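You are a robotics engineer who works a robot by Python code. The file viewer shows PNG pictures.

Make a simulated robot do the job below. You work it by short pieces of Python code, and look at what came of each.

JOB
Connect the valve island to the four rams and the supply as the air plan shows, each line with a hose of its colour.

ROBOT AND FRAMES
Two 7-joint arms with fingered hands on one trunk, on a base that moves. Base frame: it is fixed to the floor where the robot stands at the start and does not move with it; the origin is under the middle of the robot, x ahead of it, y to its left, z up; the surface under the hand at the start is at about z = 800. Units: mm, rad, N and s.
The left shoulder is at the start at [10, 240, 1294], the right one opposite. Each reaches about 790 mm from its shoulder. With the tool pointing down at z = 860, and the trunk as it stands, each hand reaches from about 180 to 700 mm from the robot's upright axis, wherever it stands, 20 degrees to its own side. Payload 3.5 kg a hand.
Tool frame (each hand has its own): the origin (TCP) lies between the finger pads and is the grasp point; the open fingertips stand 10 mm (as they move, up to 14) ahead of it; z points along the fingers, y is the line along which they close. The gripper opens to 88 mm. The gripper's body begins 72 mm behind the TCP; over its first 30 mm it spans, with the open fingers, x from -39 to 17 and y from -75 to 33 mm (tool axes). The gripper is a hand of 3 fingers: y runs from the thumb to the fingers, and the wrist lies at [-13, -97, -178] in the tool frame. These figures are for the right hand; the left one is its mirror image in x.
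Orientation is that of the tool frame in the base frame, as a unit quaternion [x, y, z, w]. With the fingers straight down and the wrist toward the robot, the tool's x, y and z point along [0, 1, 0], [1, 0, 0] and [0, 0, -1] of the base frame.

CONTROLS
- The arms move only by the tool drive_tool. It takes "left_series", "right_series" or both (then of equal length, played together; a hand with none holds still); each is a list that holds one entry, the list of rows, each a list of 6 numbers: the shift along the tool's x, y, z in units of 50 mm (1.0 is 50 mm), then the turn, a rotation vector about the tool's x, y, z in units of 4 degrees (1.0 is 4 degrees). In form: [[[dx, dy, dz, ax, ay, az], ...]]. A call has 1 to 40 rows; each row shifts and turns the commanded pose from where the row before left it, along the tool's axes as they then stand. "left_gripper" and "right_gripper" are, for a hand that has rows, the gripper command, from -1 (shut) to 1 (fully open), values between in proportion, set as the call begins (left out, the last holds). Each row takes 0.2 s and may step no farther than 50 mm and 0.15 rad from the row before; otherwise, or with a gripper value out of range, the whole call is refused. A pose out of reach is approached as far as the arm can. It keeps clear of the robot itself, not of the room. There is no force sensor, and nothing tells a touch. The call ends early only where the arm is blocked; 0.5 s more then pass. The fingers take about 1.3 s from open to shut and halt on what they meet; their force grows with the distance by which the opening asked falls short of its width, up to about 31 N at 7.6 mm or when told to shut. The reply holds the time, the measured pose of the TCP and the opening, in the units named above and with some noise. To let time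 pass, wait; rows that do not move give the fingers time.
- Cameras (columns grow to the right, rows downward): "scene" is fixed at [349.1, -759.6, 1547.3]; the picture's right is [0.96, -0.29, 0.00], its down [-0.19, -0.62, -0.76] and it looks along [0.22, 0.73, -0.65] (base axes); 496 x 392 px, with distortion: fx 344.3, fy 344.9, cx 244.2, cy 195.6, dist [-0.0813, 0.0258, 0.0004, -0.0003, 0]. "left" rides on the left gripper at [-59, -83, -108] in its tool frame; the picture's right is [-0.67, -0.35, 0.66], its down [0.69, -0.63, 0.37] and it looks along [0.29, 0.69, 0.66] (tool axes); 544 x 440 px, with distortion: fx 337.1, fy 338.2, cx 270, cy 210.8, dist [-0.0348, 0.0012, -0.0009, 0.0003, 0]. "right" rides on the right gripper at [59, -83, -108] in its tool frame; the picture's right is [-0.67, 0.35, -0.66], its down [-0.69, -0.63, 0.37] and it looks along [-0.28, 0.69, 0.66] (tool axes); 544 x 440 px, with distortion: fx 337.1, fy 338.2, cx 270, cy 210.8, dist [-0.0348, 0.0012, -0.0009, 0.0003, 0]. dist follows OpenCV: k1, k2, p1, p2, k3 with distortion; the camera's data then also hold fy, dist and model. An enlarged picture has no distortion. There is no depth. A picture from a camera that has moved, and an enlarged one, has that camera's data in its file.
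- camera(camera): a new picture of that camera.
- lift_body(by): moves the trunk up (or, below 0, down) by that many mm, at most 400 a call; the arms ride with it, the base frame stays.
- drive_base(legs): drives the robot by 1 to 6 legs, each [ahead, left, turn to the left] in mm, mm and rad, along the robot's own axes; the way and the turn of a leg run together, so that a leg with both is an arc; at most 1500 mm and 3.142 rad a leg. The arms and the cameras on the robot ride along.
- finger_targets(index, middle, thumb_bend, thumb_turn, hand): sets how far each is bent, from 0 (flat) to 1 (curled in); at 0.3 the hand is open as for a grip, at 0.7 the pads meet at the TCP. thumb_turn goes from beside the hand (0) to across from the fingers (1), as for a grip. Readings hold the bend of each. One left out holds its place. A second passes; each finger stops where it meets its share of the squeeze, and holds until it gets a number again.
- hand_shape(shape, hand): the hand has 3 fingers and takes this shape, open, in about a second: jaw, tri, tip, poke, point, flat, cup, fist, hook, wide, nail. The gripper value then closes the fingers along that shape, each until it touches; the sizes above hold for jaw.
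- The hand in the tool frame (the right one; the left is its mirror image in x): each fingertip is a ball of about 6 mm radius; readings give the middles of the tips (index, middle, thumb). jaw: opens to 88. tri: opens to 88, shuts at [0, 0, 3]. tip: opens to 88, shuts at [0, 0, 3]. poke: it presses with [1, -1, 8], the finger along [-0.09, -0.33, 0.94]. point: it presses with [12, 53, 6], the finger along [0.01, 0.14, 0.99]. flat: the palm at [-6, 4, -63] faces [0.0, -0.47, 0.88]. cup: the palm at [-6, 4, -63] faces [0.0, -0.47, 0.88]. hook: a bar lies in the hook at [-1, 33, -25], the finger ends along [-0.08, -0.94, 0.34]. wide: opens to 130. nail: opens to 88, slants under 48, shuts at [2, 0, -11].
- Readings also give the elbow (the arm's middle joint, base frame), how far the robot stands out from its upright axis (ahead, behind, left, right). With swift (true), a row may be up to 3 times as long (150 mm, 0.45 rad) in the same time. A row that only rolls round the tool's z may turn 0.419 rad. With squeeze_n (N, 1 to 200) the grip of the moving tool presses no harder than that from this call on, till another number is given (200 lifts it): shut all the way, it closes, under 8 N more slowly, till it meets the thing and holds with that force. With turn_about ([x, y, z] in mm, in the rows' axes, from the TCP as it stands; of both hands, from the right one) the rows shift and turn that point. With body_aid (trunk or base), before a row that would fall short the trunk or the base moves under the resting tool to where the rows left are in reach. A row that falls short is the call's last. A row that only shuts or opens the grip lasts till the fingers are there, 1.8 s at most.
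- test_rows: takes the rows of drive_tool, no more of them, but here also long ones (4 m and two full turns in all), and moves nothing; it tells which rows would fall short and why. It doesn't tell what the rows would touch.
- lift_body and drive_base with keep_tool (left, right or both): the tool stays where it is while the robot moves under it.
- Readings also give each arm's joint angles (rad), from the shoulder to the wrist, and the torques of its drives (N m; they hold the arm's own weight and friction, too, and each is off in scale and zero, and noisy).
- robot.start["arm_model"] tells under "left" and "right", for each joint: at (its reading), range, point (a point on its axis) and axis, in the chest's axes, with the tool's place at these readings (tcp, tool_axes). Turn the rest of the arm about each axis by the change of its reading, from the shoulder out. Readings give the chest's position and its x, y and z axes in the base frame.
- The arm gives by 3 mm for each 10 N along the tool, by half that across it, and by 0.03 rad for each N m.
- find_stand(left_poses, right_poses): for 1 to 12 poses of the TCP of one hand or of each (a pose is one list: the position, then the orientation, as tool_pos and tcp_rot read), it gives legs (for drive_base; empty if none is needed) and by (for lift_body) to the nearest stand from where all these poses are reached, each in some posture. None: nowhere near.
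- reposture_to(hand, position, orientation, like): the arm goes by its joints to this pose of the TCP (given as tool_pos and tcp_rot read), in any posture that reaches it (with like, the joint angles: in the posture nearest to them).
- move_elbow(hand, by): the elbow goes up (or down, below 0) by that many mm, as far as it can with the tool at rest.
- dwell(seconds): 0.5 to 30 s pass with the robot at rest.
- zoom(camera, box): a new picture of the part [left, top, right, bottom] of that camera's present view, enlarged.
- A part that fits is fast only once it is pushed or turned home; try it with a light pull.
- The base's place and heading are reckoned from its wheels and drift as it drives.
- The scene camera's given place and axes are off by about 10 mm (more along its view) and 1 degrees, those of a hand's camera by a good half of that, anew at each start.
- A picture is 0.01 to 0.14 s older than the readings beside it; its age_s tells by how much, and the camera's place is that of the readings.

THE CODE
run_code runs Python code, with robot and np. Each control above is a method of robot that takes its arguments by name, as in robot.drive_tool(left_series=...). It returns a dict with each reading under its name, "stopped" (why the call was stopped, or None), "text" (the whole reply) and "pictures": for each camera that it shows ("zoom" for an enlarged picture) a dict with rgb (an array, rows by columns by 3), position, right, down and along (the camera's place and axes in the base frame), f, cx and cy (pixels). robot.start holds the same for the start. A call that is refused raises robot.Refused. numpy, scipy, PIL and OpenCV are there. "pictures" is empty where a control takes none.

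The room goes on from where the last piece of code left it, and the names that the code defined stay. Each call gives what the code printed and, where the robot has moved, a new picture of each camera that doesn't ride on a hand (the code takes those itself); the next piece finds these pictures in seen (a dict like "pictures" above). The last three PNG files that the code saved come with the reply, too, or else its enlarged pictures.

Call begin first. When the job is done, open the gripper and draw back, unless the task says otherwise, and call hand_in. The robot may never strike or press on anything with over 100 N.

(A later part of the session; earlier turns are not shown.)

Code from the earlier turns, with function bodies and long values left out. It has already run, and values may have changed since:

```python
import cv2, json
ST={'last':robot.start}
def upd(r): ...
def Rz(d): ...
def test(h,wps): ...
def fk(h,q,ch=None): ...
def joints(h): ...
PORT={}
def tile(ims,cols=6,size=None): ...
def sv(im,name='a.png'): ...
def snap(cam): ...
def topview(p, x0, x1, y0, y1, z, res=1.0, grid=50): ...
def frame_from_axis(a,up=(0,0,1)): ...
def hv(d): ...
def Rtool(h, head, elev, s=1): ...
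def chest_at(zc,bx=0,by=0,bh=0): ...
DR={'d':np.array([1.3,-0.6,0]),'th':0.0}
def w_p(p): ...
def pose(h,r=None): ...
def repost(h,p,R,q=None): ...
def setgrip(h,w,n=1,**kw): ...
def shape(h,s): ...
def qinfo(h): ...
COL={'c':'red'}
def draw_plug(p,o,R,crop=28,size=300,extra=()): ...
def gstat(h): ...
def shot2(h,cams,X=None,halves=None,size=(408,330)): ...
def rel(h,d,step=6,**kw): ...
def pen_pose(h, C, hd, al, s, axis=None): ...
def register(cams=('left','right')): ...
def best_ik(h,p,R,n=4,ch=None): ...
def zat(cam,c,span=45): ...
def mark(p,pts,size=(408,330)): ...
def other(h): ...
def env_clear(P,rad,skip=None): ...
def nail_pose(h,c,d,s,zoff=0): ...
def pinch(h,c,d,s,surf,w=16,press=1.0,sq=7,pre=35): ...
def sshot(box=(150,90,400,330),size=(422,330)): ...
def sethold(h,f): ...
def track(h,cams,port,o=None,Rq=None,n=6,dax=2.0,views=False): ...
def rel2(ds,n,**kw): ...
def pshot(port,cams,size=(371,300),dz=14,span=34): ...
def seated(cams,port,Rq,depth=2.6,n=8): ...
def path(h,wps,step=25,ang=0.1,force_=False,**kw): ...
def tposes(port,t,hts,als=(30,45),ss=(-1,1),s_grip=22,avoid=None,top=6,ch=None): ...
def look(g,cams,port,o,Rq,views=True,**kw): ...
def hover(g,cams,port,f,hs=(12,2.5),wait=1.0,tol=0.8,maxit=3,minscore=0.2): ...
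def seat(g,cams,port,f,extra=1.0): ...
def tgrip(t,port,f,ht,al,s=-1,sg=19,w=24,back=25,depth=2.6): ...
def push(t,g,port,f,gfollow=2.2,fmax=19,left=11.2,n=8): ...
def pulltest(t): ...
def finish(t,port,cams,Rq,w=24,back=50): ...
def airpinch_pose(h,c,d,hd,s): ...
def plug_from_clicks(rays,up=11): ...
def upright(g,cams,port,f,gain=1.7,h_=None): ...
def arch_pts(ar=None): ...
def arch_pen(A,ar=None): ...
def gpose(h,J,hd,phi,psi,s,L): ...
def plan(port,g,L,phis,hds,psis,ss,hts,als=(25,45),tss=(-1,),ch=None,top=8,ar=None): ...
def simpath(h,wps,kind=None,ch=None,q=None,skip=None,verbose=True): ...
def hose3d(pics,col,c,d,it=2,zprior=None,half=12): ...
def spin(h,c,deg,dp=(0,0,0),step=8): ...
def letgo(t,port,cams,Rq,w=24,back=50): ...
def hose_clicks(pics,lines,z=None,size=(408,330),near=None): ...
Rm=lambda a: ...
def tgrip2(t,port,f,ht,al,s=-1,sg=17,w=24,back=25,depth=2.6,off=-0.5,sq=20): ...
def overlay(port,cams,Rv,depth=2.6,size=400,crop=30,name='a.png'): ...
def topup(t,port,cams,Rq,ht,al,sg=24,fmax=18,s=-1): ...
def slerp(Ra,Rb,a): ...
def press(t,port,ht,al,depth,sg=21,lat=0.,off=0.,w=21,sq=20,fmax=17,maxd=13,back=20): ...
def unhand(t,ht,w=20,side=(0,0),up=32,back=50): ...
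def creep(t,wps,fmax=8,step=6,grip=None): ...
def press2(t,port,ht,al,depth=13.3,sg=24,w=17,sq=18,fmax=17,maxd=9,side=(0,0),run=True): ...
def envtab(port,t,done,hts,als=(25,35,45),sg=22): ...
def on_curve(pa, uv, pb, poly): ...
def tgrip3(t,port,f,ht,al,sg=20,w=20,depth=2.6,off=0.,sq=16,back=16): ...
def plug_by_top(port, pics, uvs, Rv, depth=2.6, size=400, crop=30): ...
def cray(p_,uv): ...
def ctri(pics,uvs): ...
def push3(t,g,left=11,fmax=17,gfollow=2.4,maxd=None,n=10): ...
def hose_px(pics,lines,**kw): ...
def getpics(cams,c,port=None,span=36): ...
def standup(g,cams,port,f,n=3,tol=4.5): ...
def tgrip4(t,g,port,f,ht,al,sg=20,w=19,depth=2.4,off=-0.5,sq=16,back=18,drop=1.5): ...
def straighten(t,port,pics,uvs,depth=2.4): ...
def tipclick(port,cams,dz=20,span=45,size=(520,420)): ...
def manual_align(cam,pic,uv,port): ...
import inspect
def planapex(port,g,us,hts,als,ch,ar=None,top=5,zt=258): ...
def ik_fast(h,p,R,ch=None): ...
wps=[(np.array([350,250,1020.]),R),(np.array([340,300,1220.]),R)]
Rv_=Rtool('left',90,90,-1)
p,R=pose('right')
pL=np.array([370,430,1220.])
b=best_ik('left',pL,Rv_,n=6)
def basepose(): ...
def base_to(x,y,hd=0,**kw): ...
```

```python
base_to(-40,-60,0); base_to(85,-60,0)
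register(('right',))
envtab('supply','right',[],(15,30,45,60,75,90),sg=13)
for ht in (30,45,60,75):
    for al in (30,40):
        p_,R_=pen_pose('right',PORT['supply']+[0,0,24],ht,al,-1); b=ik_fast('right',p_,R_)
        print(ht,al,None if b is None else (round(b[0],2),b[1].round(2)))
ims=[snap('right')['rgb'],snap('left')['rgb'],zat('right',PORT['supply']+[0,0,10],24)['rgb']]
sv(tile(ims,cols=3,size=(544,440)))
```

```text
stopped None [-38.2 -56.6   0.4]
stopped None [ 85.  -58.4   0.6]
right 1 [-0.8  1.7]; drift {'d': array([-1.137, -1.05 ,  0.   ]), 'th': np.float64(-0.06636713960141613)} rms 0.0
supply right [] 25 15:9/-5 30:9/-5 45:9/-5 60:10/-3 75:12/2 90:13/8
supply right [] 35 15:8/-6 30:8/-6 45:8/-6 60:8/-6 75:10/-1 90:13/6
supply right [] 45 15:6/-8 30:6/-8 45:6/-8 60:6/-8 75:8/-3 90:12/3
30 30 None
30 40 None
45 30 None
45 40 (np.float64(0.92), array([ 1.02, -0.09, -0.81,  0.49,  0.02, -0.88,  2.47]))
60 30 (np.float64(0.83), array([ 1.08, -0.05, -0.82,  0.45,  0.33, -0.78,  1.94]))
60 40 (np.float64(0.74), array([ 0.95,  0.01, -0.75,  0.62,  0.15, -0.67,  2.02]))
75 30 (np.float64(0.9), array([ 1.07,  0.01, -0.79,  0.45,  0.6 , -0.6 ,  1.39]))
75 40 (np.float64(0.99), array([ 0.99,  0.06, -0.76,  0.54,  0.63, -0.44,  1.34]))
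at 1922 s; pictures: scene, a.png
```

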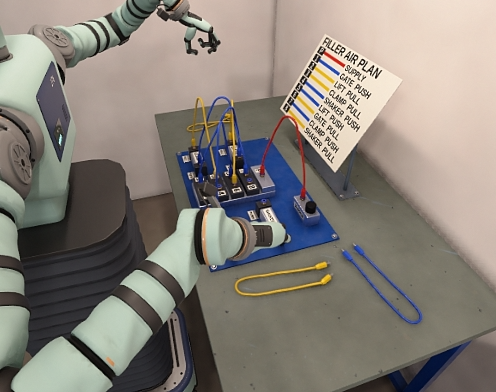

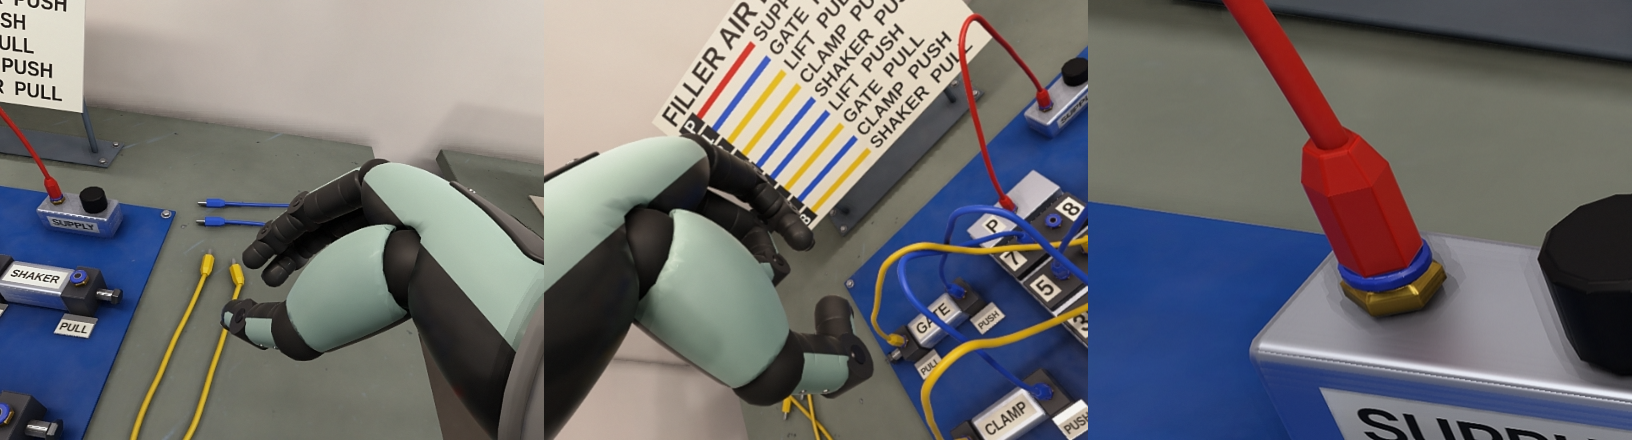

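```python
p,R=pose('left'); wps=[(np.array([320,370,1220.]),R)]
simpath('left',wps); print(test('left',wps)[:150])
for zc,by in ((1180,-60),(1100,-60),(1100,-130),(1100,-200)):
    ch=chest_at(zc,85,by); row=[]
    for ht in (45,60,75,90):
        for al in (30,40):
            p_,R_=pen_pose('right',PORT['supply']+[0,0,24],ht,al,-1); b=ik_fast('right',p_,R_,ch)
            row.append('%d/%d:%s'%(ht,al,None if b is None else round(b[0],2)))
    p_,R_=nail_pose('right',(825,-400,804),hv(105),1); b=ik_fast('right',p_,R_,ch)
    print(zc,by,row,'blue',None if b is None else (round(b[0],2),b[1].round(2)))
envtab('supply','right',[],(15,30,45,60,75,90),sg=13+14-4)
pic=snap('scene'); sv(topview(pic,380,950,-600,-120,803,res=0.8))
```

```text
left [env,arch,arm,sign,|q6|] [[335, 125, 478, 389, 204]] q [-0.25  1.12  1.15  2.4   2.46 -2.37  1.27] elbow [  62.  461. 1173.]
every row is in reach
left fingertips at the last pose, as now bent (base frame): [[338.0, 370.0, 1230.0], [316.0, 378.0, 1259.0], [300.0, 371.0, 1230
1180 -60 ['45/30:0.42', '45/40:0.41', '60/30:0.3', '60/40:0.3', '75/30:0.27', '75/40:0.31', '90/30:0.34', '90/40:0.35'] blue None
1100 -60 ['45/30:0.36', '45/40:0.35', '60/30:0.34', '60/40:0.22', '75/30:0.25', '75/40:0.26', '90/30:0.21', '90/40:0.22'] blue None
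1100 -130 ['45/30:0.57', '45/40:0.54', '60/30:0.36', '60/40:0.33', '75/30:0.28', '75/40:0.27', '90/30:0.33', '90/40:0.34'] blue (np.float64(0.25), array([ 1.25,  0.51, -0.35,  0.56,  1.14, -1.1 ,  0.05]))
1100 -200 ['45/30:1.33', '45/40:0.94', '60/30:0.68', '60/40:0.57', '75/30:0.51', '75/40:0.45', '90/30:0.47', '90/40:0.44'] blue (np.float64(0.24), array([ 1.26,  0.42, -0.41,  0.64,  1.04, -1.11,  0.24]))
supply right [] 25 15:19/5 30:18/5 45:18/5 60:18/6 75:18/9 90:18/12
supply right [] 35 15:18/4 30:18/4 45:18/4 60:18/4 75:18/6 90:18/11
supply right [] 45 15:16/2 30:16/2 45:16/2 60:16/2 75:17/4 90:18/9
at 1922 s; pictures: scene, a.png
```

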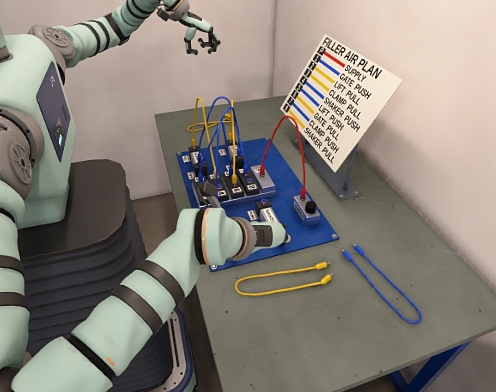

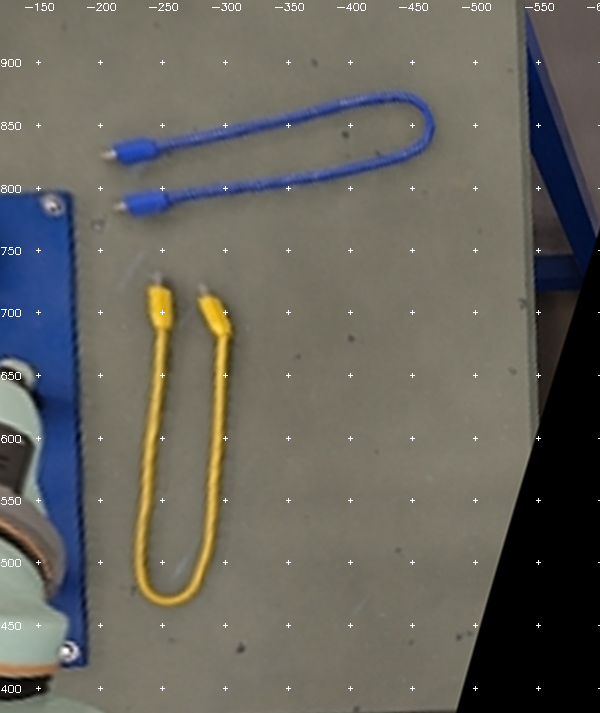

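```python
p,R=pose('left'); path('left',[(np.array([335,400,1220.]),R)],step=30)
zc=ST['last']['chest position'][2]
r=upd(robot.lift_body(by=float(1120-zc),keep_tool='right')); print(r['stopped'],ST['last']['chest position'],pose('left')[0],pose('right')[0])
pT,RT=pen_pose('right',PORT['supply']+[0,0,24],80,32,-1)
wps=[(pT-hv(80)*130+[-20,0,90],RT),(pT-hv(80)*70+[0,0,40],RT)]
simpath('right',wps); path('right',wps,step=25)
register(('right',))
ims=[snap('right')['rgb'],zat('scene',PORT['supply']+[0,0,10],40)['rgb'],zat('right',PORT['supply']+[0,0,10],24)['rgb']]
sv(tile(ims,cols=3,size=(544,440)))
```

```text
None [112.1, -59.7, 1117.4] [ 332.112  400.302 1065.1  ] [ 507.171 -325.902 1060.8  ]
right [env,arch,arm,sign,|q6|] [[147, 177, 517, 203, -1], [130, 172, 520, 201, -1]] q [-1.13  2.55  1.16  1.88  0.89 -0.42  2.27] elbow [ 352. -483. 1228.]
right 0 ; drift {'d': array([-1.137, -1.05 ,  0.   ]), 'th': np.float64(-0.06636713960141613)} rms 0.0
at 1932 s; pictures: scene, a.png
```

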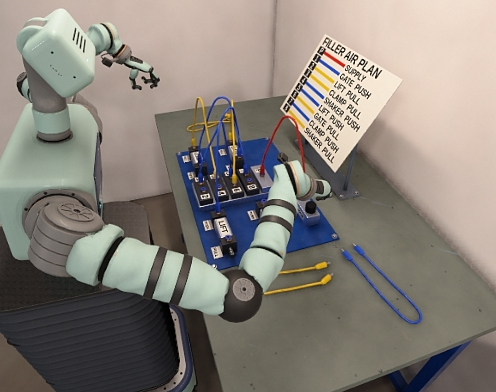

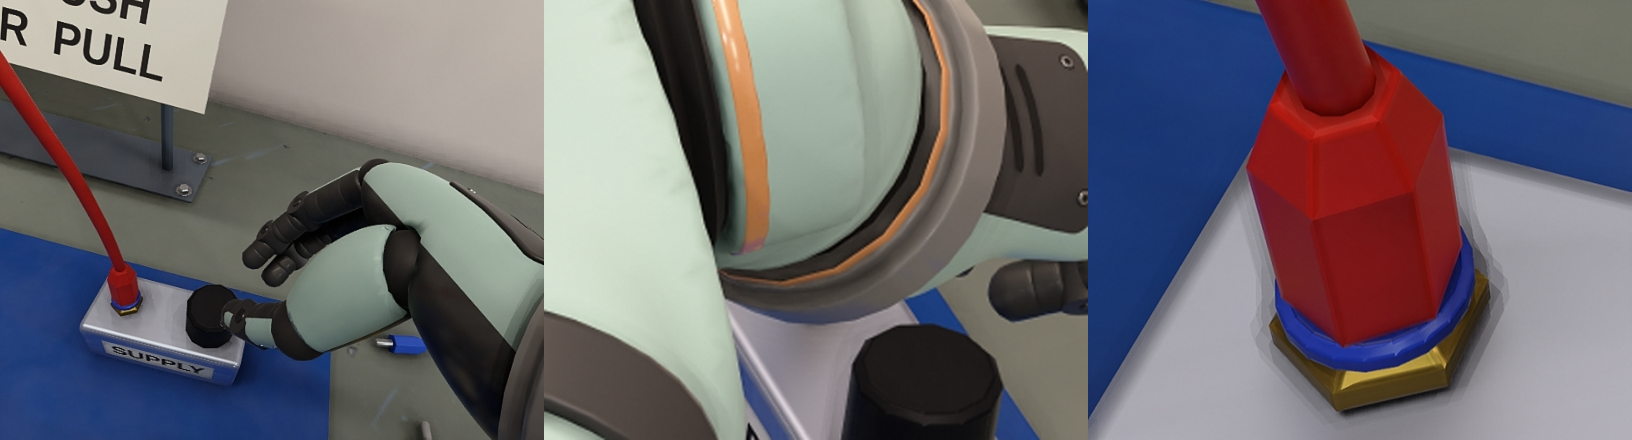

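```python
print(qinfo('right'))
COL['c']='red'
Rv=frame_from_axis((0,0,-1),(1,0,0))
pic=zat('right',PORT['supply']+[0,0,10],24)
sv(tile([mark(pic,[PORT['supply'],PORT['supply']+[0,0,30],PORT['supply']+[7,0,0],PORT['supply']+[-7,0,0],PORT['supply']+[0,-7,0]],size=(544,440)),draw_plug(pic,PORT['supply'],Rv,crop=30,size=440)],cols=2))
```

```text
right q [ 1.19  0.67 -0.8   1.57  1.1  -1.29  1.76] margin 0.94 elbow [430.8, -408.5, 1013.0]
at 1932 s; pictures: a.png
```

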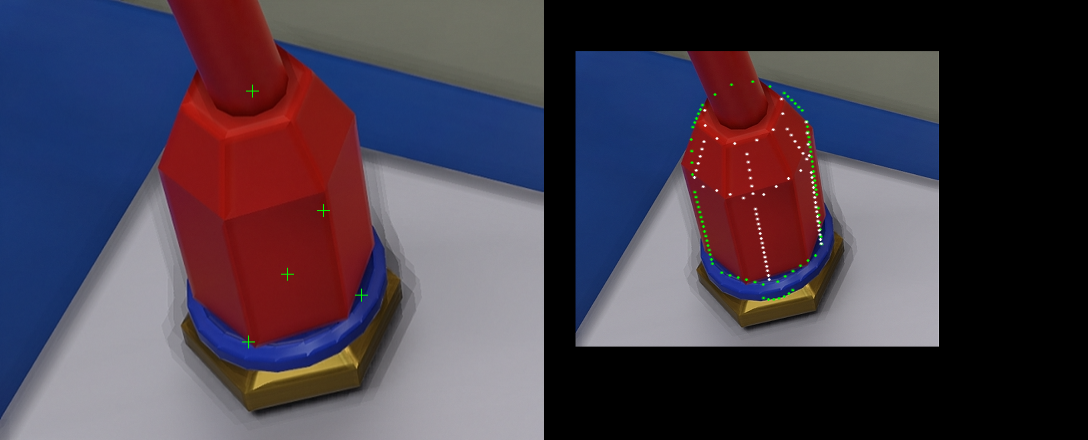

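```python
ims=[]; pshot('supply',('right',),size=(544,440),span=24,dz=10)
ok=press2('right','supply',80,32,sg=24); print(ok)
pshot('supply',('right',),size=(544,440),span=24,dz=10); ims.append(snap('right')['rgb'])
sv(tile(ims,cols=3))
```

```text
env 12 7
F [ 1.  0. -1.] err [-1.8  1.9 -2.2]; F [ 1. -0. -0.] err [0.6 2.1 0.7]; F [ 1.  0. -1.] err [-0.1 -1.2 -0.7]; 
w 6.4 tips [[5.8, 5.8, 3.4], [-10.2, 10.2, 2.1], [-0.7, -10.0, 3.4]] gap 6.0 [-1.3  0.7  1. ] [-0.3  0.2  0.1]
-0.3 mm 6.6 N; -0.5 mm 13.0 N; -0.9 mm 18.8 N; w 5.7 tips [[4.4, 1.3, 1.0], [-10.0, 10.6, 3.6], [-0.1, -7.4, 0.5]] gap 1.4
True
at 1945 s; pictures: scene, a.png
```

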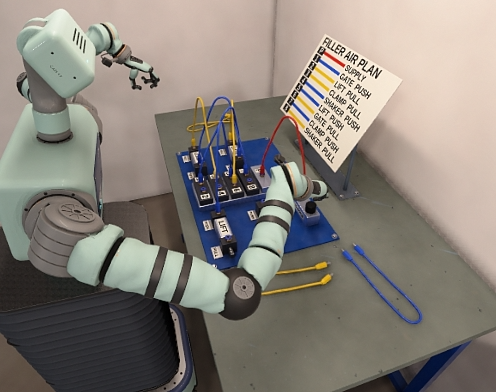

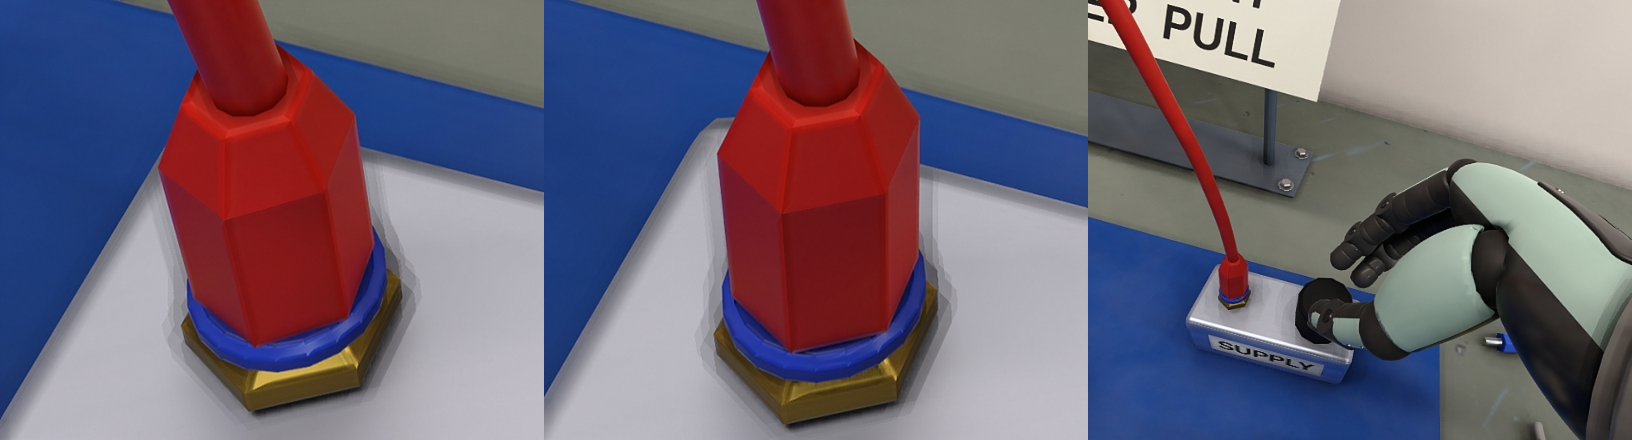

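```python
p,R=pose('right'); path('right',[(p+[-30,-70,60],R)],step=20)
base_to(88,-185,0)
COL['c']='blue'
pg,Rg=nail_pose('right',(820,-405,804),hv(102),1)
p,R=pose('right'); wps=[((p+pg)/2+[0,0,90],slerp(R,Rg,0.5)),(pg+[-20,0,110],Rg)]
print(test('right',wps)[:200]); simpath('right',wps)
path('right',wps,step=25); shape('right','nail'); setgrip('right',17,n=2)
print(qinfo('right'))
sv(tile([snap('right')['rgb'],topview(snap('right'),650,950,-540,-170,803,res=0.7)],cols=2))
```

```text
stopped None [  89.6 -186.    -0.5]
every row is in reach
right fingertips at the last pose, as now bent (base frame): [[815.0, -398.0, 903.0], [819.0, -412.0, 904.0], [787.0, -409.0, 904.0]]
right [env,arch,arm,sign,|q6|] [[169, 272, 518, 267, 137], [106, 311, 510, 307, 127]] q [ 1.32  0.75 -0.8   1.06  1.39 -1.27  0.64] elbow [ 442. -544. 1057.]
right q [ 1.32  0.76 -0.79  1.07  1.39 -1.29  0.65] margin 1.03 elbow [443.2, -542.3, 1055.6]
at 1954 s; pictures: scene, a.png
```

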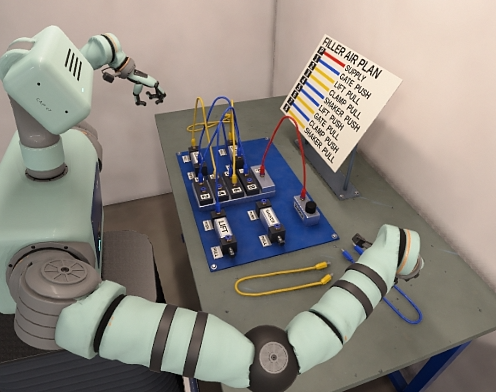

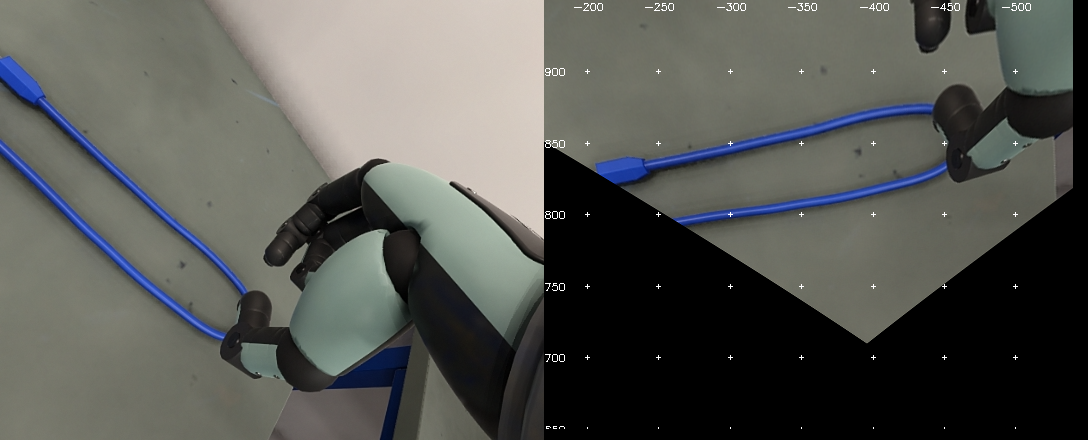

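```python
c0=np.array([818,-405,803.5])
c,d=hose3d([zat('right',c0,50)],'blue',c0,hv(192-90),zprior=804,half=6)
d[2]=0; d/=np.linalg.norm(d)
pinch('right',c,d,1,800.5,w=17)
ims=[]; shot2('right',('right','scene')); sv(tile(ims,cols=2))
```

```text
hose at [ 817.8 -405.   804. ] head 103.2 pitch -0.5 views [13] sv 0.00
tips [[832.5, -402.4, 805.2], [803.6, -409.6, 806.5]]
w 0.0 tips [[5.8, 4.0, -10.6], [-7.4, -3.2, -42.0], [3.0, -9.8, -10.7]] gap -1.8
at 1961 s; pictures: scene, a.png
```

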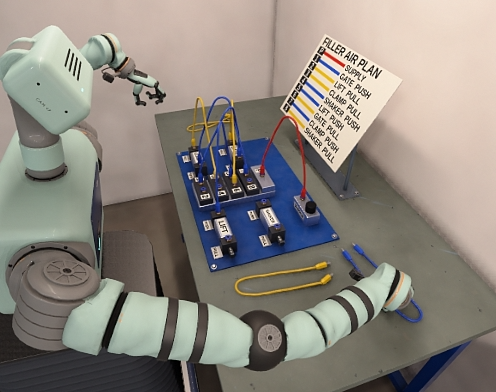

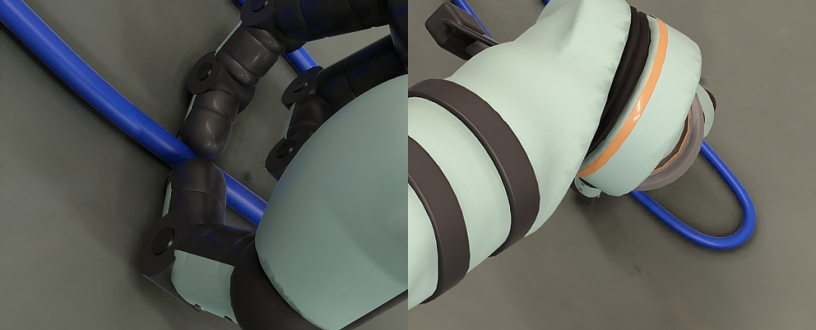

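```python
rel('right',[0,0,14],step=4)
print(gstat('right'))
p,R=pose('right'); z=p[2]
wps=[(np.array([790,-425,z]),Rz(-15)@R),(np.array([740,-435,z]),Rz(-35)@R),(np.array([690,-430,z]),Rz(-55)@R),(np.array([640,-415,z]),Rz(-75)@R),(np.array([590,-398,z]),Rz(-90)@R),(np.array([570,-392,z]),Rz(-95)@R)]
print(test('right',wps)[:200]); simpath('right',wps)
ims=[]; shot2('right',('right','scene')); sv(tile(ims,cols=2))
```

```text
w 0.0 tips [[3.0, 2.8, -10.5], [-7.1, -2.5, -49.0], [1.9, -10.0, -11.0]] gap -1.8
every row is in reach
right fingertips at the last pose, as now bent (base frame): [[577.0, -394.0, 820.0], [566.0, -389.0, 859.0], [574.0, -380.0, 821.0]]
right [env,arch,arm,sign,|q6|] [[15, 310, 505, 311, 107], [15, 299, 514, 306, 132], [15, 284, 516, 297, 174], [15, 272, 510, 290, 226], [-6, 265, 491, 297, -1], [-10, 236, 432, 301, -1]] q [ 0.62 -0.29  0.06  1.76  0.02 -2.59  2.19] elbow [ 290. -321.  856.]
at 1962 s; pictures: scene, a.png
```

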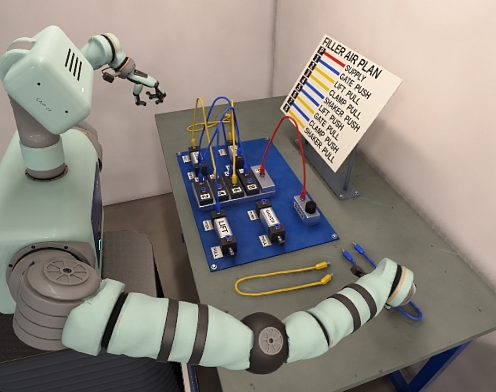

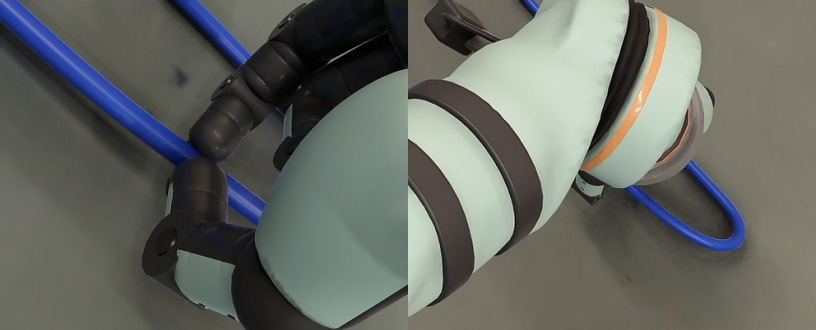

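```python
R0=R.copy(); z0=z
path('right',wps[:3],step=15,ang=0.07); print(qinfo('right'))
r=upd(robot.drive_base(legs=[[-40.0,110.0,0.0]],keep_tool='right')); print(r['stopped'],basepose(),pose('right')[0],qinfo('right'))
wps2=[(np.array([640,-412,z0]),Rz(-75)@R0),(np.array([585,-392,z0]),Rz(-90)@R0)]
print(test('right',wps2)[:200]); simpath('right',wps2)
sv(tile([snap('right')['rgb'],topview(snap('scene'),380,950,-600,-120,803,res=1.2)],cols=2))
```

```text
right q [ 1.02  0.76 -0.83  1.56  1.11 -1.98  2.17] margin 0.83 elbow [400.0, -568.2, 981.9]
None (np.float64(50.46473454304052), np.float64(-72.27233622531654), np.float64(-0.3528460371668277)) [ 692.65  -431.116  809.9  ] right q [ 1.02  0.89 -0.77  1.32  1.04 -1.63  1.79] margin 1.19 elbow [350.0, -490.4, 1003.0]
every row is in reach
right fingertips at the last pose, as now bent (base frame): [[591.0, -394.0, 821.0], [580.0, -390.0, 860.0], [587.0, -380.0, 822.0]]
right [env,arch,arm,sign,|q6|] [[14, 269, 524, 287, 187], [14, 246, 513, 289, -1]] q [ 0.77  0.63 -0.43  1.66  1.43 -2.84  2.98] elbow [ 315. -453.  919.]
at 1969 s; pictures: scene, a.png
```

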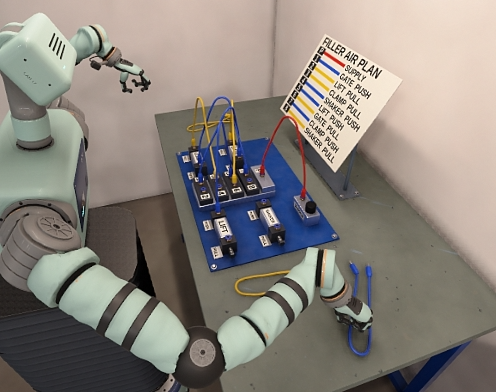

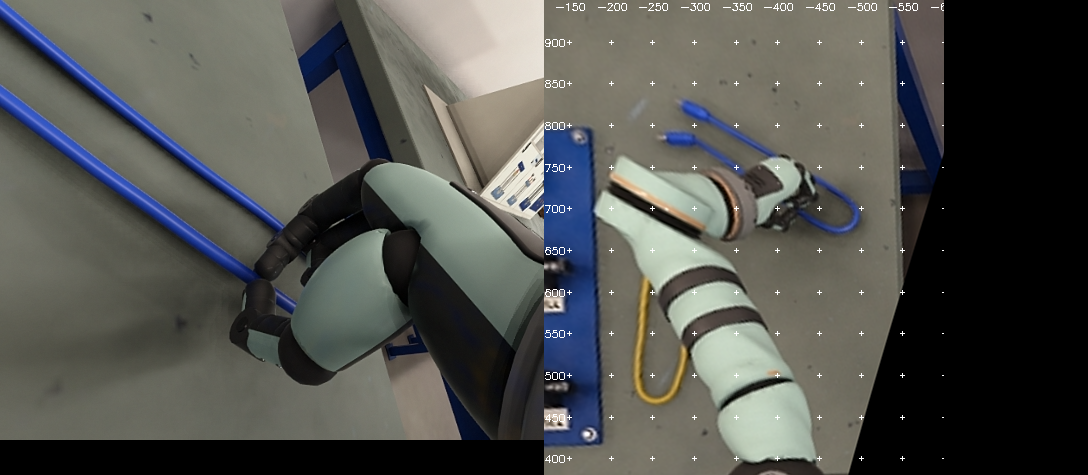

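```python
wps2=[(np.array([660,-432,z0]),Rz(-72)@R0),(np.array([625,-420,z0]),Rz(-78)@R0),(np.array([595,-405,z0]),Rz(-78)@R0)]
simpath('right',wps2); path('right',wps2,step=12,ang=0.06); print(qinfo('right'))
rel('right',[0,0,-9],step=4); setgrip('right',24,n=3)
p,R=pose('right'); path('right',[(p+[0,0,40],R)],step=12)
p,R=pose('right'); path('right',[(p+[20,0,110],Rz(45)@R)],step=25)
print(qinfo('right'))
sv(tile([snap('right')['rgb'],topview(snap('scene'),380,950,-600,-120,803,res=1.2)],cols=2))
```

```text
right [env,arch,arm,sign,|q6|] [[14, 283, 524, 296, 179], [15, 280, 525, 298, 208], [15, 264, 527, 302, 227]] q [ 0.87  0.89 -0.71  1.7   1.34 -2.33  2.65] elbow [ 320. -505.  977.]
right q [ 0.86  0.89 -0.69  1.71  1.34 -2.35  2.65] margin 0.35 elbow [321.9, -502.8, 975.5]
right q [ 0.9   1.12 -0.42  1.87  1.43 -1.93  1.62] margin 0.65 elbow [304.7, -550.1, 1040.0]
at 1977 s; pictures: scene, a.png
```

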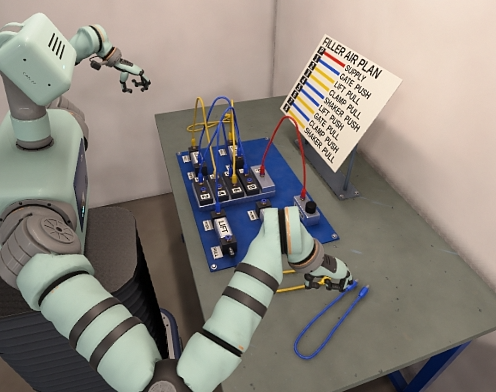

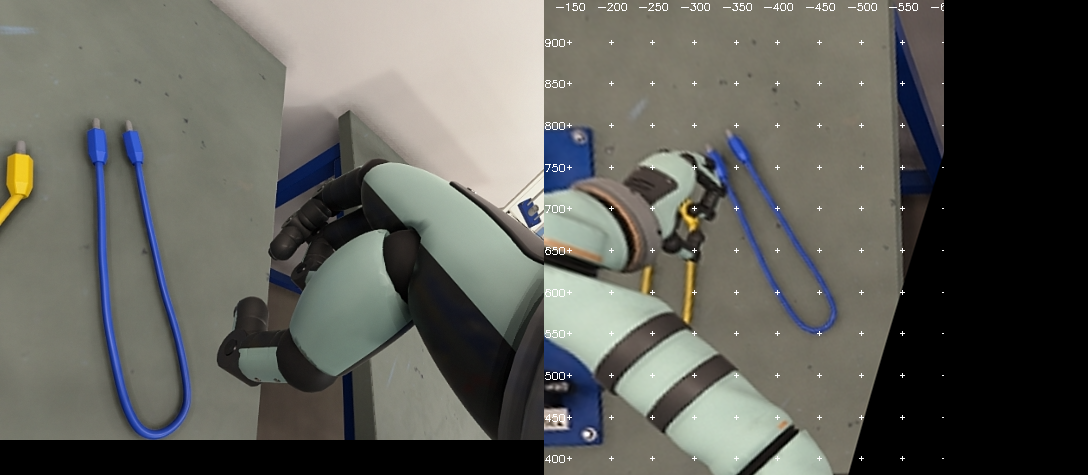

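```python
for (bx,by,bh) in [(60,-300,0),(60,-380,0),(60,-460,0),(60,-540,0),(60,-400,-15)]:
    row=[]
    for zc in (1170,1120):
        for hd in (117,297):
            p_,R_=nail_pose('left',(553,-455,804),hv(hd),-1); b=ik_fast('left',p_,R_,chest_at(zc,bx,by,bh))
            row.append('%d/%d:%s'%(zc,hd,None if b is None else (round(float(b[0]),2),b[1].round(1).tolist())))
    print(bx,by,bh,row)
p,R=pose('right'); wps=[(np.array([520,-480,1050.]),Rtool('right',-50,50,1))]
print(test('right',wps)[:100]); simpath('right',wps)
sv(tile([snap('right')['rgb'],topview(snap('right'),200,1200,-1200,-200,800,res=2.0,grid=100)],cols=2))
```

```text
60 -300 0 ['1170/117:(1.21, [1.3, -0.3, -1.1, 0.7, 0.8, -1.8, 2.3])', '1170/297:None', '1120/117:(1.01, [1.3, -0.3, -1.0, 1.0, 0.9, -2.2, 2.4])', '1120/297:None']
60 -380 0 ['1170/117:(0.55, [1.0, -0.1, -1.0, 1.2, 0.8, -2.1, 2.3])', '1170/297:None', '1120/117:(0.66, [1.0, -0.0, -0.9, 1.4, 0.9, -2.4, 2.4])', '1120/297:None']
60 -460 0 ['1170/117:(0.32, [0.9, 0.2, -0.9, 1.5, 0.8, -2.1, 2.3])', '1170/297:None', '1120/117:(0.52, [0.9, 0.2, -0.9, 1.7, 1.0, -2.5, 2.4])', '1120/297:(0.41, [1.3, 0.2, -0.8, 0.8, 2.3, -2.2, -1.1])']
60 -540 0 ['1170/117:(0.29, [0.6, 0.2, -0.6, 1.7, 0.5, -2.1, 1.8])', '1170/297:(0.37, [1.2, 0.3, -0.8, 0.7, 2.3, -2.2, -1.4])', '1120/117:(0.38, [0.8, 0.4, -0.8, 1.9, 1.0, -2.4, 2.3])', '1120/297:(0.37, [1.2, 0.4, -0.8, 1.0, 2.4, -2.3, -1.1])']
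60 -400 -15 ['1170/117:(0.43, [0.7, 0.1, -0.7, 1.6, 0.7, -2.3, 2.3])', '1170/297:(0.25, [1.1, 0.3, -0.7, 0.9, 2.1, -2.1, -1.1])', '1120/117:(0.75, [0.6, -0.0, -0.5, 1.7, 0.6, -2.6, 2.2])', '1120/297:(0.24, [1.1, 0.4, -0.7, 1.1, 2.3, -2.2, -0.9])']
every row is in reach
right fingertips at the last pose, as now bent (base frame): [[503.0, -486.0, 
right [env,arch,arm,sign,|q6|] [[162, 307, 518, 375, -1]] q [ 2.51  1.24 -2.55  1.47  2.39 -1.76  2.98] elbow [ 297. -487. 1317.]
at 1977 s; pictures: scene, a.png
```

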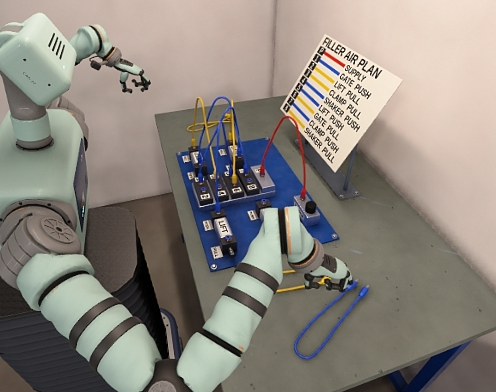

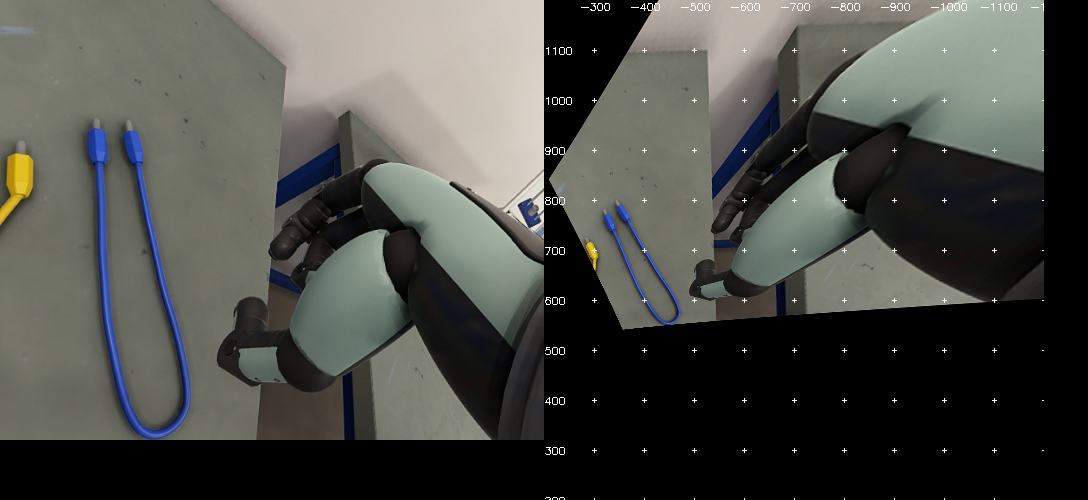

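```python
r=upd(robot.lift_body(by=50.0)); print(r['stopped'])
p,R=pose('right'); wps=[(np.array([560,-520,1030.]),Rtool('right',25,90,1))]
print(test('right',wps)[:100]); simpath('right',wps); path('right',wps,step=30); print(qinfo('right'))
pic=snap('right'); sv(tile([pic['rgb'],topview(pic,100,1200,-1400,-400,800,res=2.0,grid=100)],cols=2))
```

```text
None
every row is in reach
right fingertips at the last pose, as now bent (base frame): [[570.0, -536.0, 
right [env,arch,arm,sign,|q6|] [[209, 331, 542, 397, 185]] q [ 1.06  1.4  -0.75  1.79  1.74 -2.23  2.44] elbow [ 260. -580. 1173.]
right q [ 1.06  1.41 -0.76  1.79  1.73 -2.21  2.42] margin 0.58 elbow [258.3, -580.3, 1179.4]
at 1981 s; pictures: scene, a.png
```

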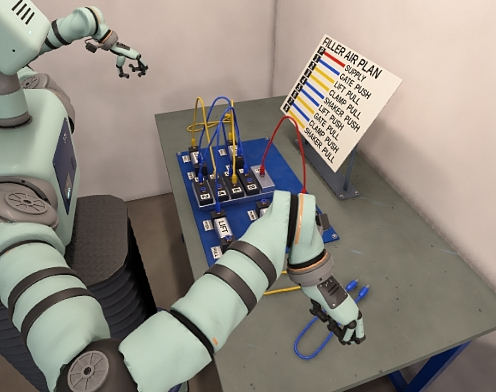

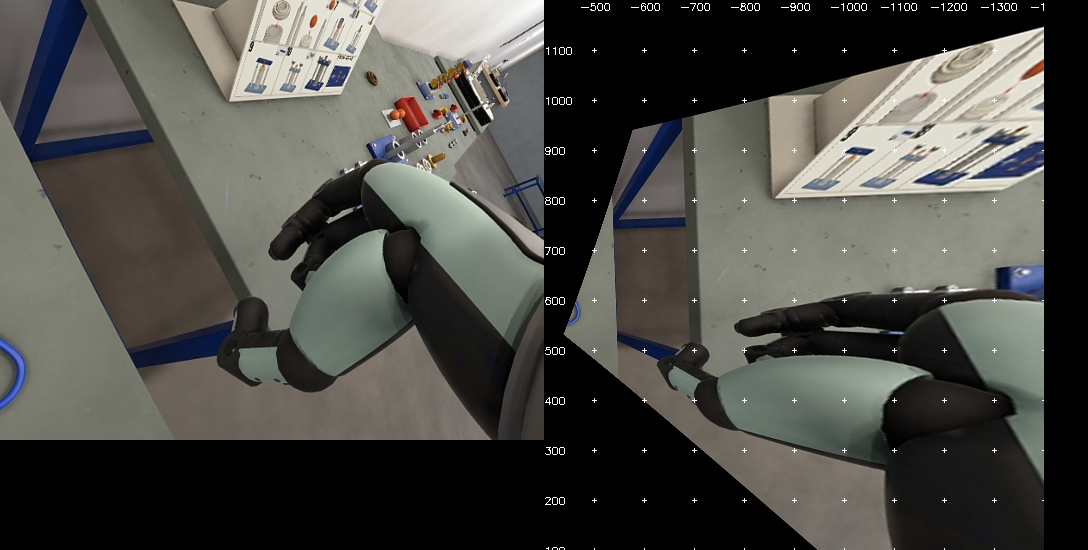

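```python
p,R=pose('right'); pT,RT=pen_pose('right',np.array([450,-400,1040.]),55,45,-1)
wps=[(np.array([520,-480,1040.]),Rtool('right',90,90,1)),(pT,RT)]
print(test('right',wps)[:100]); simpath('right',wps); path('right',wps,step=30); shape('right','jaw'); setgrip('right',22,n=2); print(qinfo('right'))
base_to(55,-455,0)
pg,Rg=nail_pose('left',(553,-455,804),hv(117),-1)
p,R=pose('left'); print(p,qinfo('left'))
wps=[(np.array([360,-100,1060.]),R),(np.array([440,-280,1000.]),slerp(R,Rg,0.5)),(pg+[-15,0,100],Rg)]
print(test('left',wps)[:200]); simpath('left',wps)
```

```text
every row is in reach
right fingertips at the last pose, as now bent (base frame): [[462.0, -416.0, 
right [env,arch,arm,sign,|q6|] [[235, 403, 547, 462, 119], [242, 388, 535, 511, -1]] q [ 0.56  2.24 -0.83  2.49  0.29 -0.4   2.98] elbow [  94. -566. 1333.]
right q [ 0.61  2.24 -0.88  2.51  0.28 -0.42  2.99] margin 0.01 elbow [90.5, -563.9, 1332.0]
stopped None [  54.2 -452.    -0.8]
[ 311.753    3.825 1114.7  ] left q [-1.13  1.2   1.58  2.31  2.21 -1.46  0.61] margin 0.02 elbow [-53.4, 51.5, 1202.8]
left hand would fall short: row 1, 2, 3, 4, 5 (row 1: joint 1, 4 at its end (1 is at the shoulder); short by 22.0 mm and 0.0 rad; another posture of the arm reaches the last pose; with body_aid the ro
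left [env,arch,arm,sign,|q6|] [[203, 128, 536, 430, -1], [185, 133, 370, 394, -1], [179, 219, 367, 375, -1]] q [-1.13  2.55  1.14  2.24  1.18 -0.93  2.42] elbow [ 300.  -34. 1293.]
at 1991 s; pictures: scene
```

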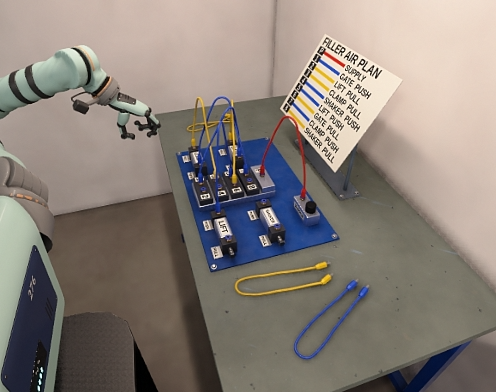

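```python
base_to(-110,-455,0)
def repose(h,p,R):
    b=best_ik(h,p,R,n=8); q0=joints(h); 
    P=np.array([fk(h,q0+(b[1]-q0)*a)[0] for a in np.linspace(0,1,9)]); print(h,'cost %.2f'%b[0],b[1].round(2),'sweep',P.min(0).round(),P.max(0).round())
    r=repost(h,p,R,b[1]); print(pose(h)[0].round(),qinfo(h)); return r
pT,RT=pen_pose('right',np.array([350,-720,1040.]),50,40,-1); repose('right',pT,RT)
repose('left',np.array([320,-300,1000.]),Rg)
```

```text
stopped None [-103.9 -455.3    0.2]
Traceback (most recent call last):
  File "code340", line 6, in <module>
    pT,RT=pen_pose('right',np.array([350,-720,1040.]),50,40,-1); repose('right',pT,RT)
                                                                 ~~~~~~^^^^^^^^^^^^^^^
  File "code340", line 4, in repose
    P=np.array([fk(h,q0+(b[1]-q0)*a)[0] for a in np.linspace(0,1,9)]); print(h,'cost %.2f'%b[0],b[1].round(2),'sweep',P.min(0).round(),P.max(0).round())
                         ~^^^
TypeError: 'NoneType' object is not subscriptable
at 1993 s; pictures: scene
```

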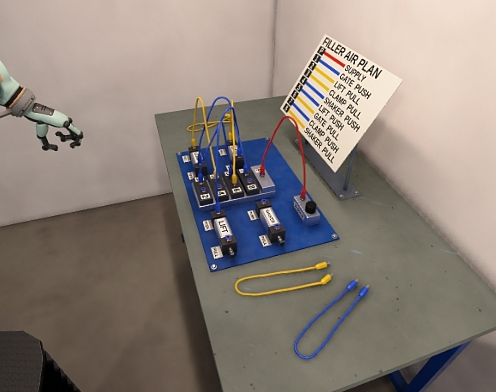

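```python
bx,by,_=basepose()
for rx,ry,z,hd,al in [(520,-280,1000,50,40),(560,-280,1000,50,40),(500,-280,980,60,60),(450,-300,1000,90,90)]:
    pT,RT=(pen_pose('right',np.array([bx+rx,by+ry,z*1.]),hd,al,-1) if al<90 else (np.array([bx+rx,by+ry,z*1.]),Rtool('right',90,90,1))); b=best_ik('right',pT,RT,n=6); print(rx,ry,z,hd,al,None if b is None else (round(b[0],2),b[1].round(2),b[2].round()))
repose('right',np.array([bx+450,by-300,1000.]),Rtool('right',90,90,1))
repose('left',np.array([bx+440,by+130,1000.]),Rg)
```

```text
520 -280 1000 50 40 (np.float64(0.32), array([ 0.41,  0.71,  0.04,  2.18,  1.06, -1.79,  1.95]), array([  63., -880.,  955.]))
560 -280 1000 50 40 (np.float64(0.19), array([ 0.52,  0.68,  0.01,  2.02,  1.01, -1.73,  1.88]), array([  92., -867.,  961.]))
500 -280 980 60 60 (np.float64(0.43), array([ 0.1 ,  0.95,  0.02,  2.13,  1.02, -0.86,  1.7 ]), array([ -24., -939.,  988.]))
450 -300 1000 90 90 (np.float64(0.42), array([ 0.49,  0.98, -0.03,  2.24,  1.57, -2.1 ,  1.4 ]), array([  72., -931., 1021.]))
right cost 0.42 [ 0.49  1.   -0.04  2.24  1.57 -2.08  1.4 ] sweep [ 298. -779. 1000.] [ 378. -755. 1050.]
[ 346. -756.  999.] right q [ 0.48  1.08 -0.06  2.25  1.56 -2.    1.4 ] margin 0.26 elbow [69.0, -944.4, 1042.4]
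left cost 0.98 [ 1.57  0.93 -1.31  2.22  1.84 -2.25  2.85] sweep [ 143. -330.  979.] [ 336.    4. 1116.]
[ 336. -325. 1000.] left q [ 1.6   0.94 -1.33  2.23  1.85 -2.23  2.86] margin 0.15 elbow [227.4, -70.1, 1207.7]
at 2000 s; pictures: scene
```

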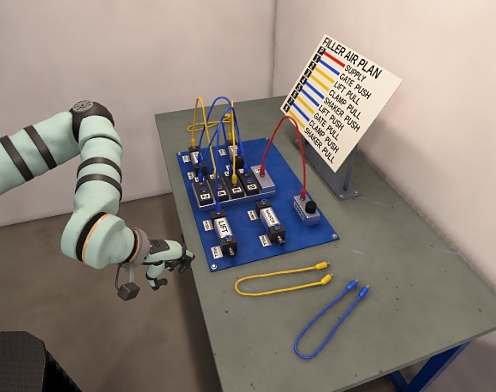

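```python
base_to(50,-470,0)
setgrip('left',17,n=1)
wps=[(pg+[-10,0,75],Rg)]
print(test('left',wps)[:200]); simpath('left',wps); path('left',wps,step=25); print(qinfo('left'))
pic=snap('left'); sv(tile([pic['rgb'],topview(pic,500,830,-520,-270,803,res=0.7)],cols=2))
```

```text
stopped None [  49.8 -468.4    0.4]
every row is in reach
left fingertips at the last pose, as now bent (base frame): [[559.0, -448.0, 882.0], [539.0, -447.0, 911.0], [533.0, -461.0, 883.0]]
left [env,arch,arm,sign,|q6|] [[76, 139, 168, 401, 209]] q [ 1.4   0.44 -1.4   1.67  1.43 -2.09  2.7 ] elbow [ 406. -206. 1099.]
left q [ 1.42  0.44 -1.42  1.67  1.44 -2.08  2.71] margin 0.29 elbow [406.0, -206.2, 1105.0]
at 2006 s; pictures: scene, a.png
```

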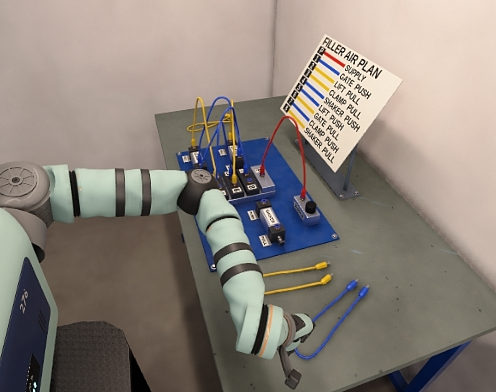

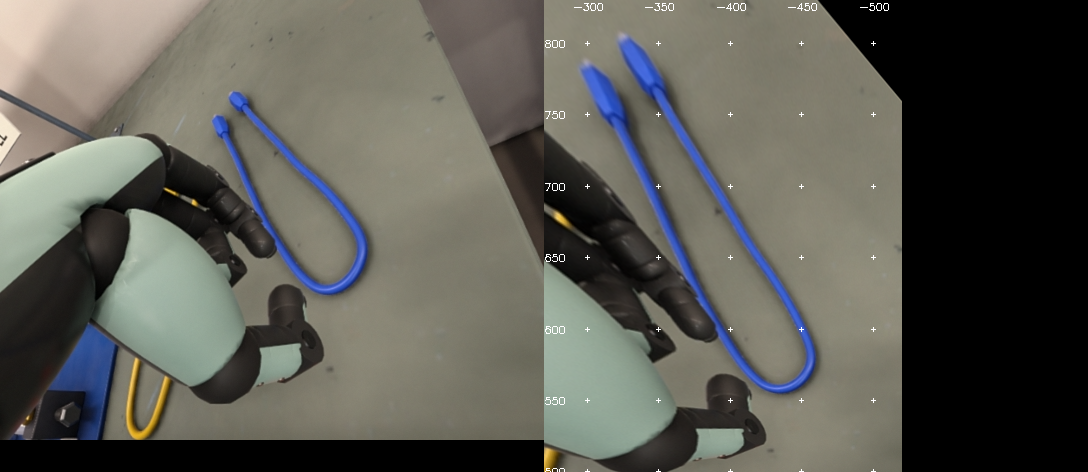

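```python
c0=np.array([560.5,-444,803.5])
c,d=hose3d([zat('left',c0,50)],'blue',c0,hv(118),zprior=804,half=5)
d=hv(117.5)
pinch('left',c,d,-1,800.5,w=17)
rel('left',[0,0,16],step=4); print(gstat('left'),qinfo('left'))
ims=[]; shot2('left',('left','scene')); ims.append(cv2.resize(snap('left')['rgb'],(408,330))); sv(tile(ims,cols=3))
```

```text
hose at [ 559.8 -444.4  804. ] head 116.7 pitch 0.7 views [13] sv 0.00
tips [[572.8, -437.3, 806.5], [547.4, -450.6, 806.4]]
w 2.5 tips [[-2.7, 6.5, -10.2], [7.1, -2.8, -38.8], [-1.8, -8.5, -11.1]] gap -1.7
w 0.2 tips [[-2.7, 6.5, -10.2], [7.0, -2.1, -49.4], [-1.8, -8.5, -11.1]] gap -1.3 left q [ 1.3   0.4  -1.44  1.52  1.24 -1.9   2.57] margin 0.43 elbow [396.4, -202.5, 1066.6]
at 2013 s; pictures: scene, a.png
```

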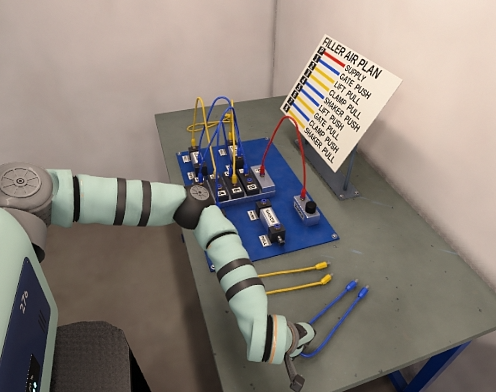

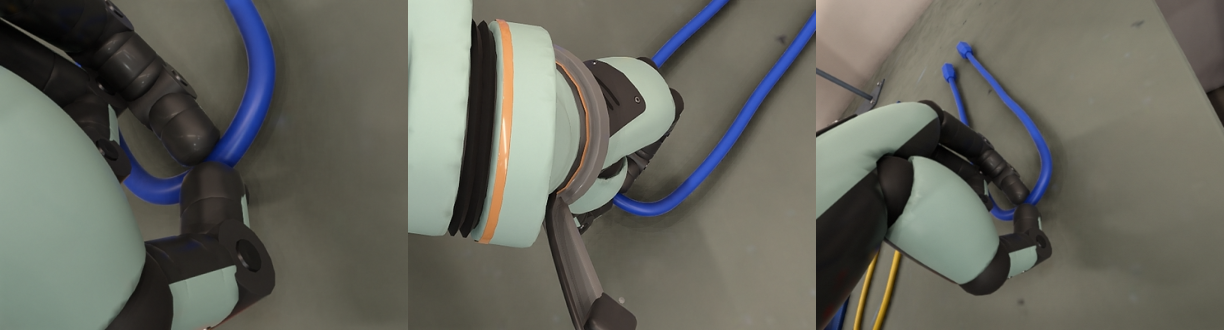

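```python
p,R=pose('left')
path('left',[(p+hv(28)*4+[0,0,40],R),(p+hv(28)*18+[0,0,85],R)],step=10)
r=upd(robot.lift_body(by=125.0)); print(r['stopped'],ST['last']['chest position'],pose('left')[0],gstat('left'),qinfo('left'))
p,R=pose('left'); wps=[(np.array([600,-420,1070.]),Rz(-8)@R),(np.array([600,-415,1110.]),Rz(-25)@R)]
simpath('left',wps); path('left',wps,step=12,ang=0.06); upd(robot.dwell(seconds=1.5)); print(gstat('left'),qinfo('left'))
ims=[snap('left')['rgb'],snap('right')['rgb']]; sv(tile(ims,cols=2))
```

```text
None [26.7, -470.3, 1295.1] [ 574.146 -434.079 1019.2  ] w 0.2 tips [[-2.7, 6.5, -10.2], [7.0, -2.1, -49.4], [-1.8, -8.5, -11.1]] gap -1.3 left q [ 1.25  0.4  -1.24  1.46  1.31 -2.    2.4 ] margin 0.60 elbow [369.9, -204.2, 1221.7]
left [env,arch,arm,sign,|q6|] [[249, 231, 201, 410, 191], [294, 221, 211, 416, 175]] q [ 1.31  0.6  -1.09  1.58  1.34 -1.75  1.77] elbow [ 370. -154. 1263.]
w 0.2 tips [[-2.7, 6.5, -10.2], [7.0, -2.1, -49.4], [-1.8, -8.5, -11.1]] gap -1.3 left q [ 1.31  0.59 -1.08  1.58  1.35 -1.77  1.78] margin 0.94 elbow [367.4, -151.1, 1262.1]
at 2022 s; pictures: scene, a.png
```

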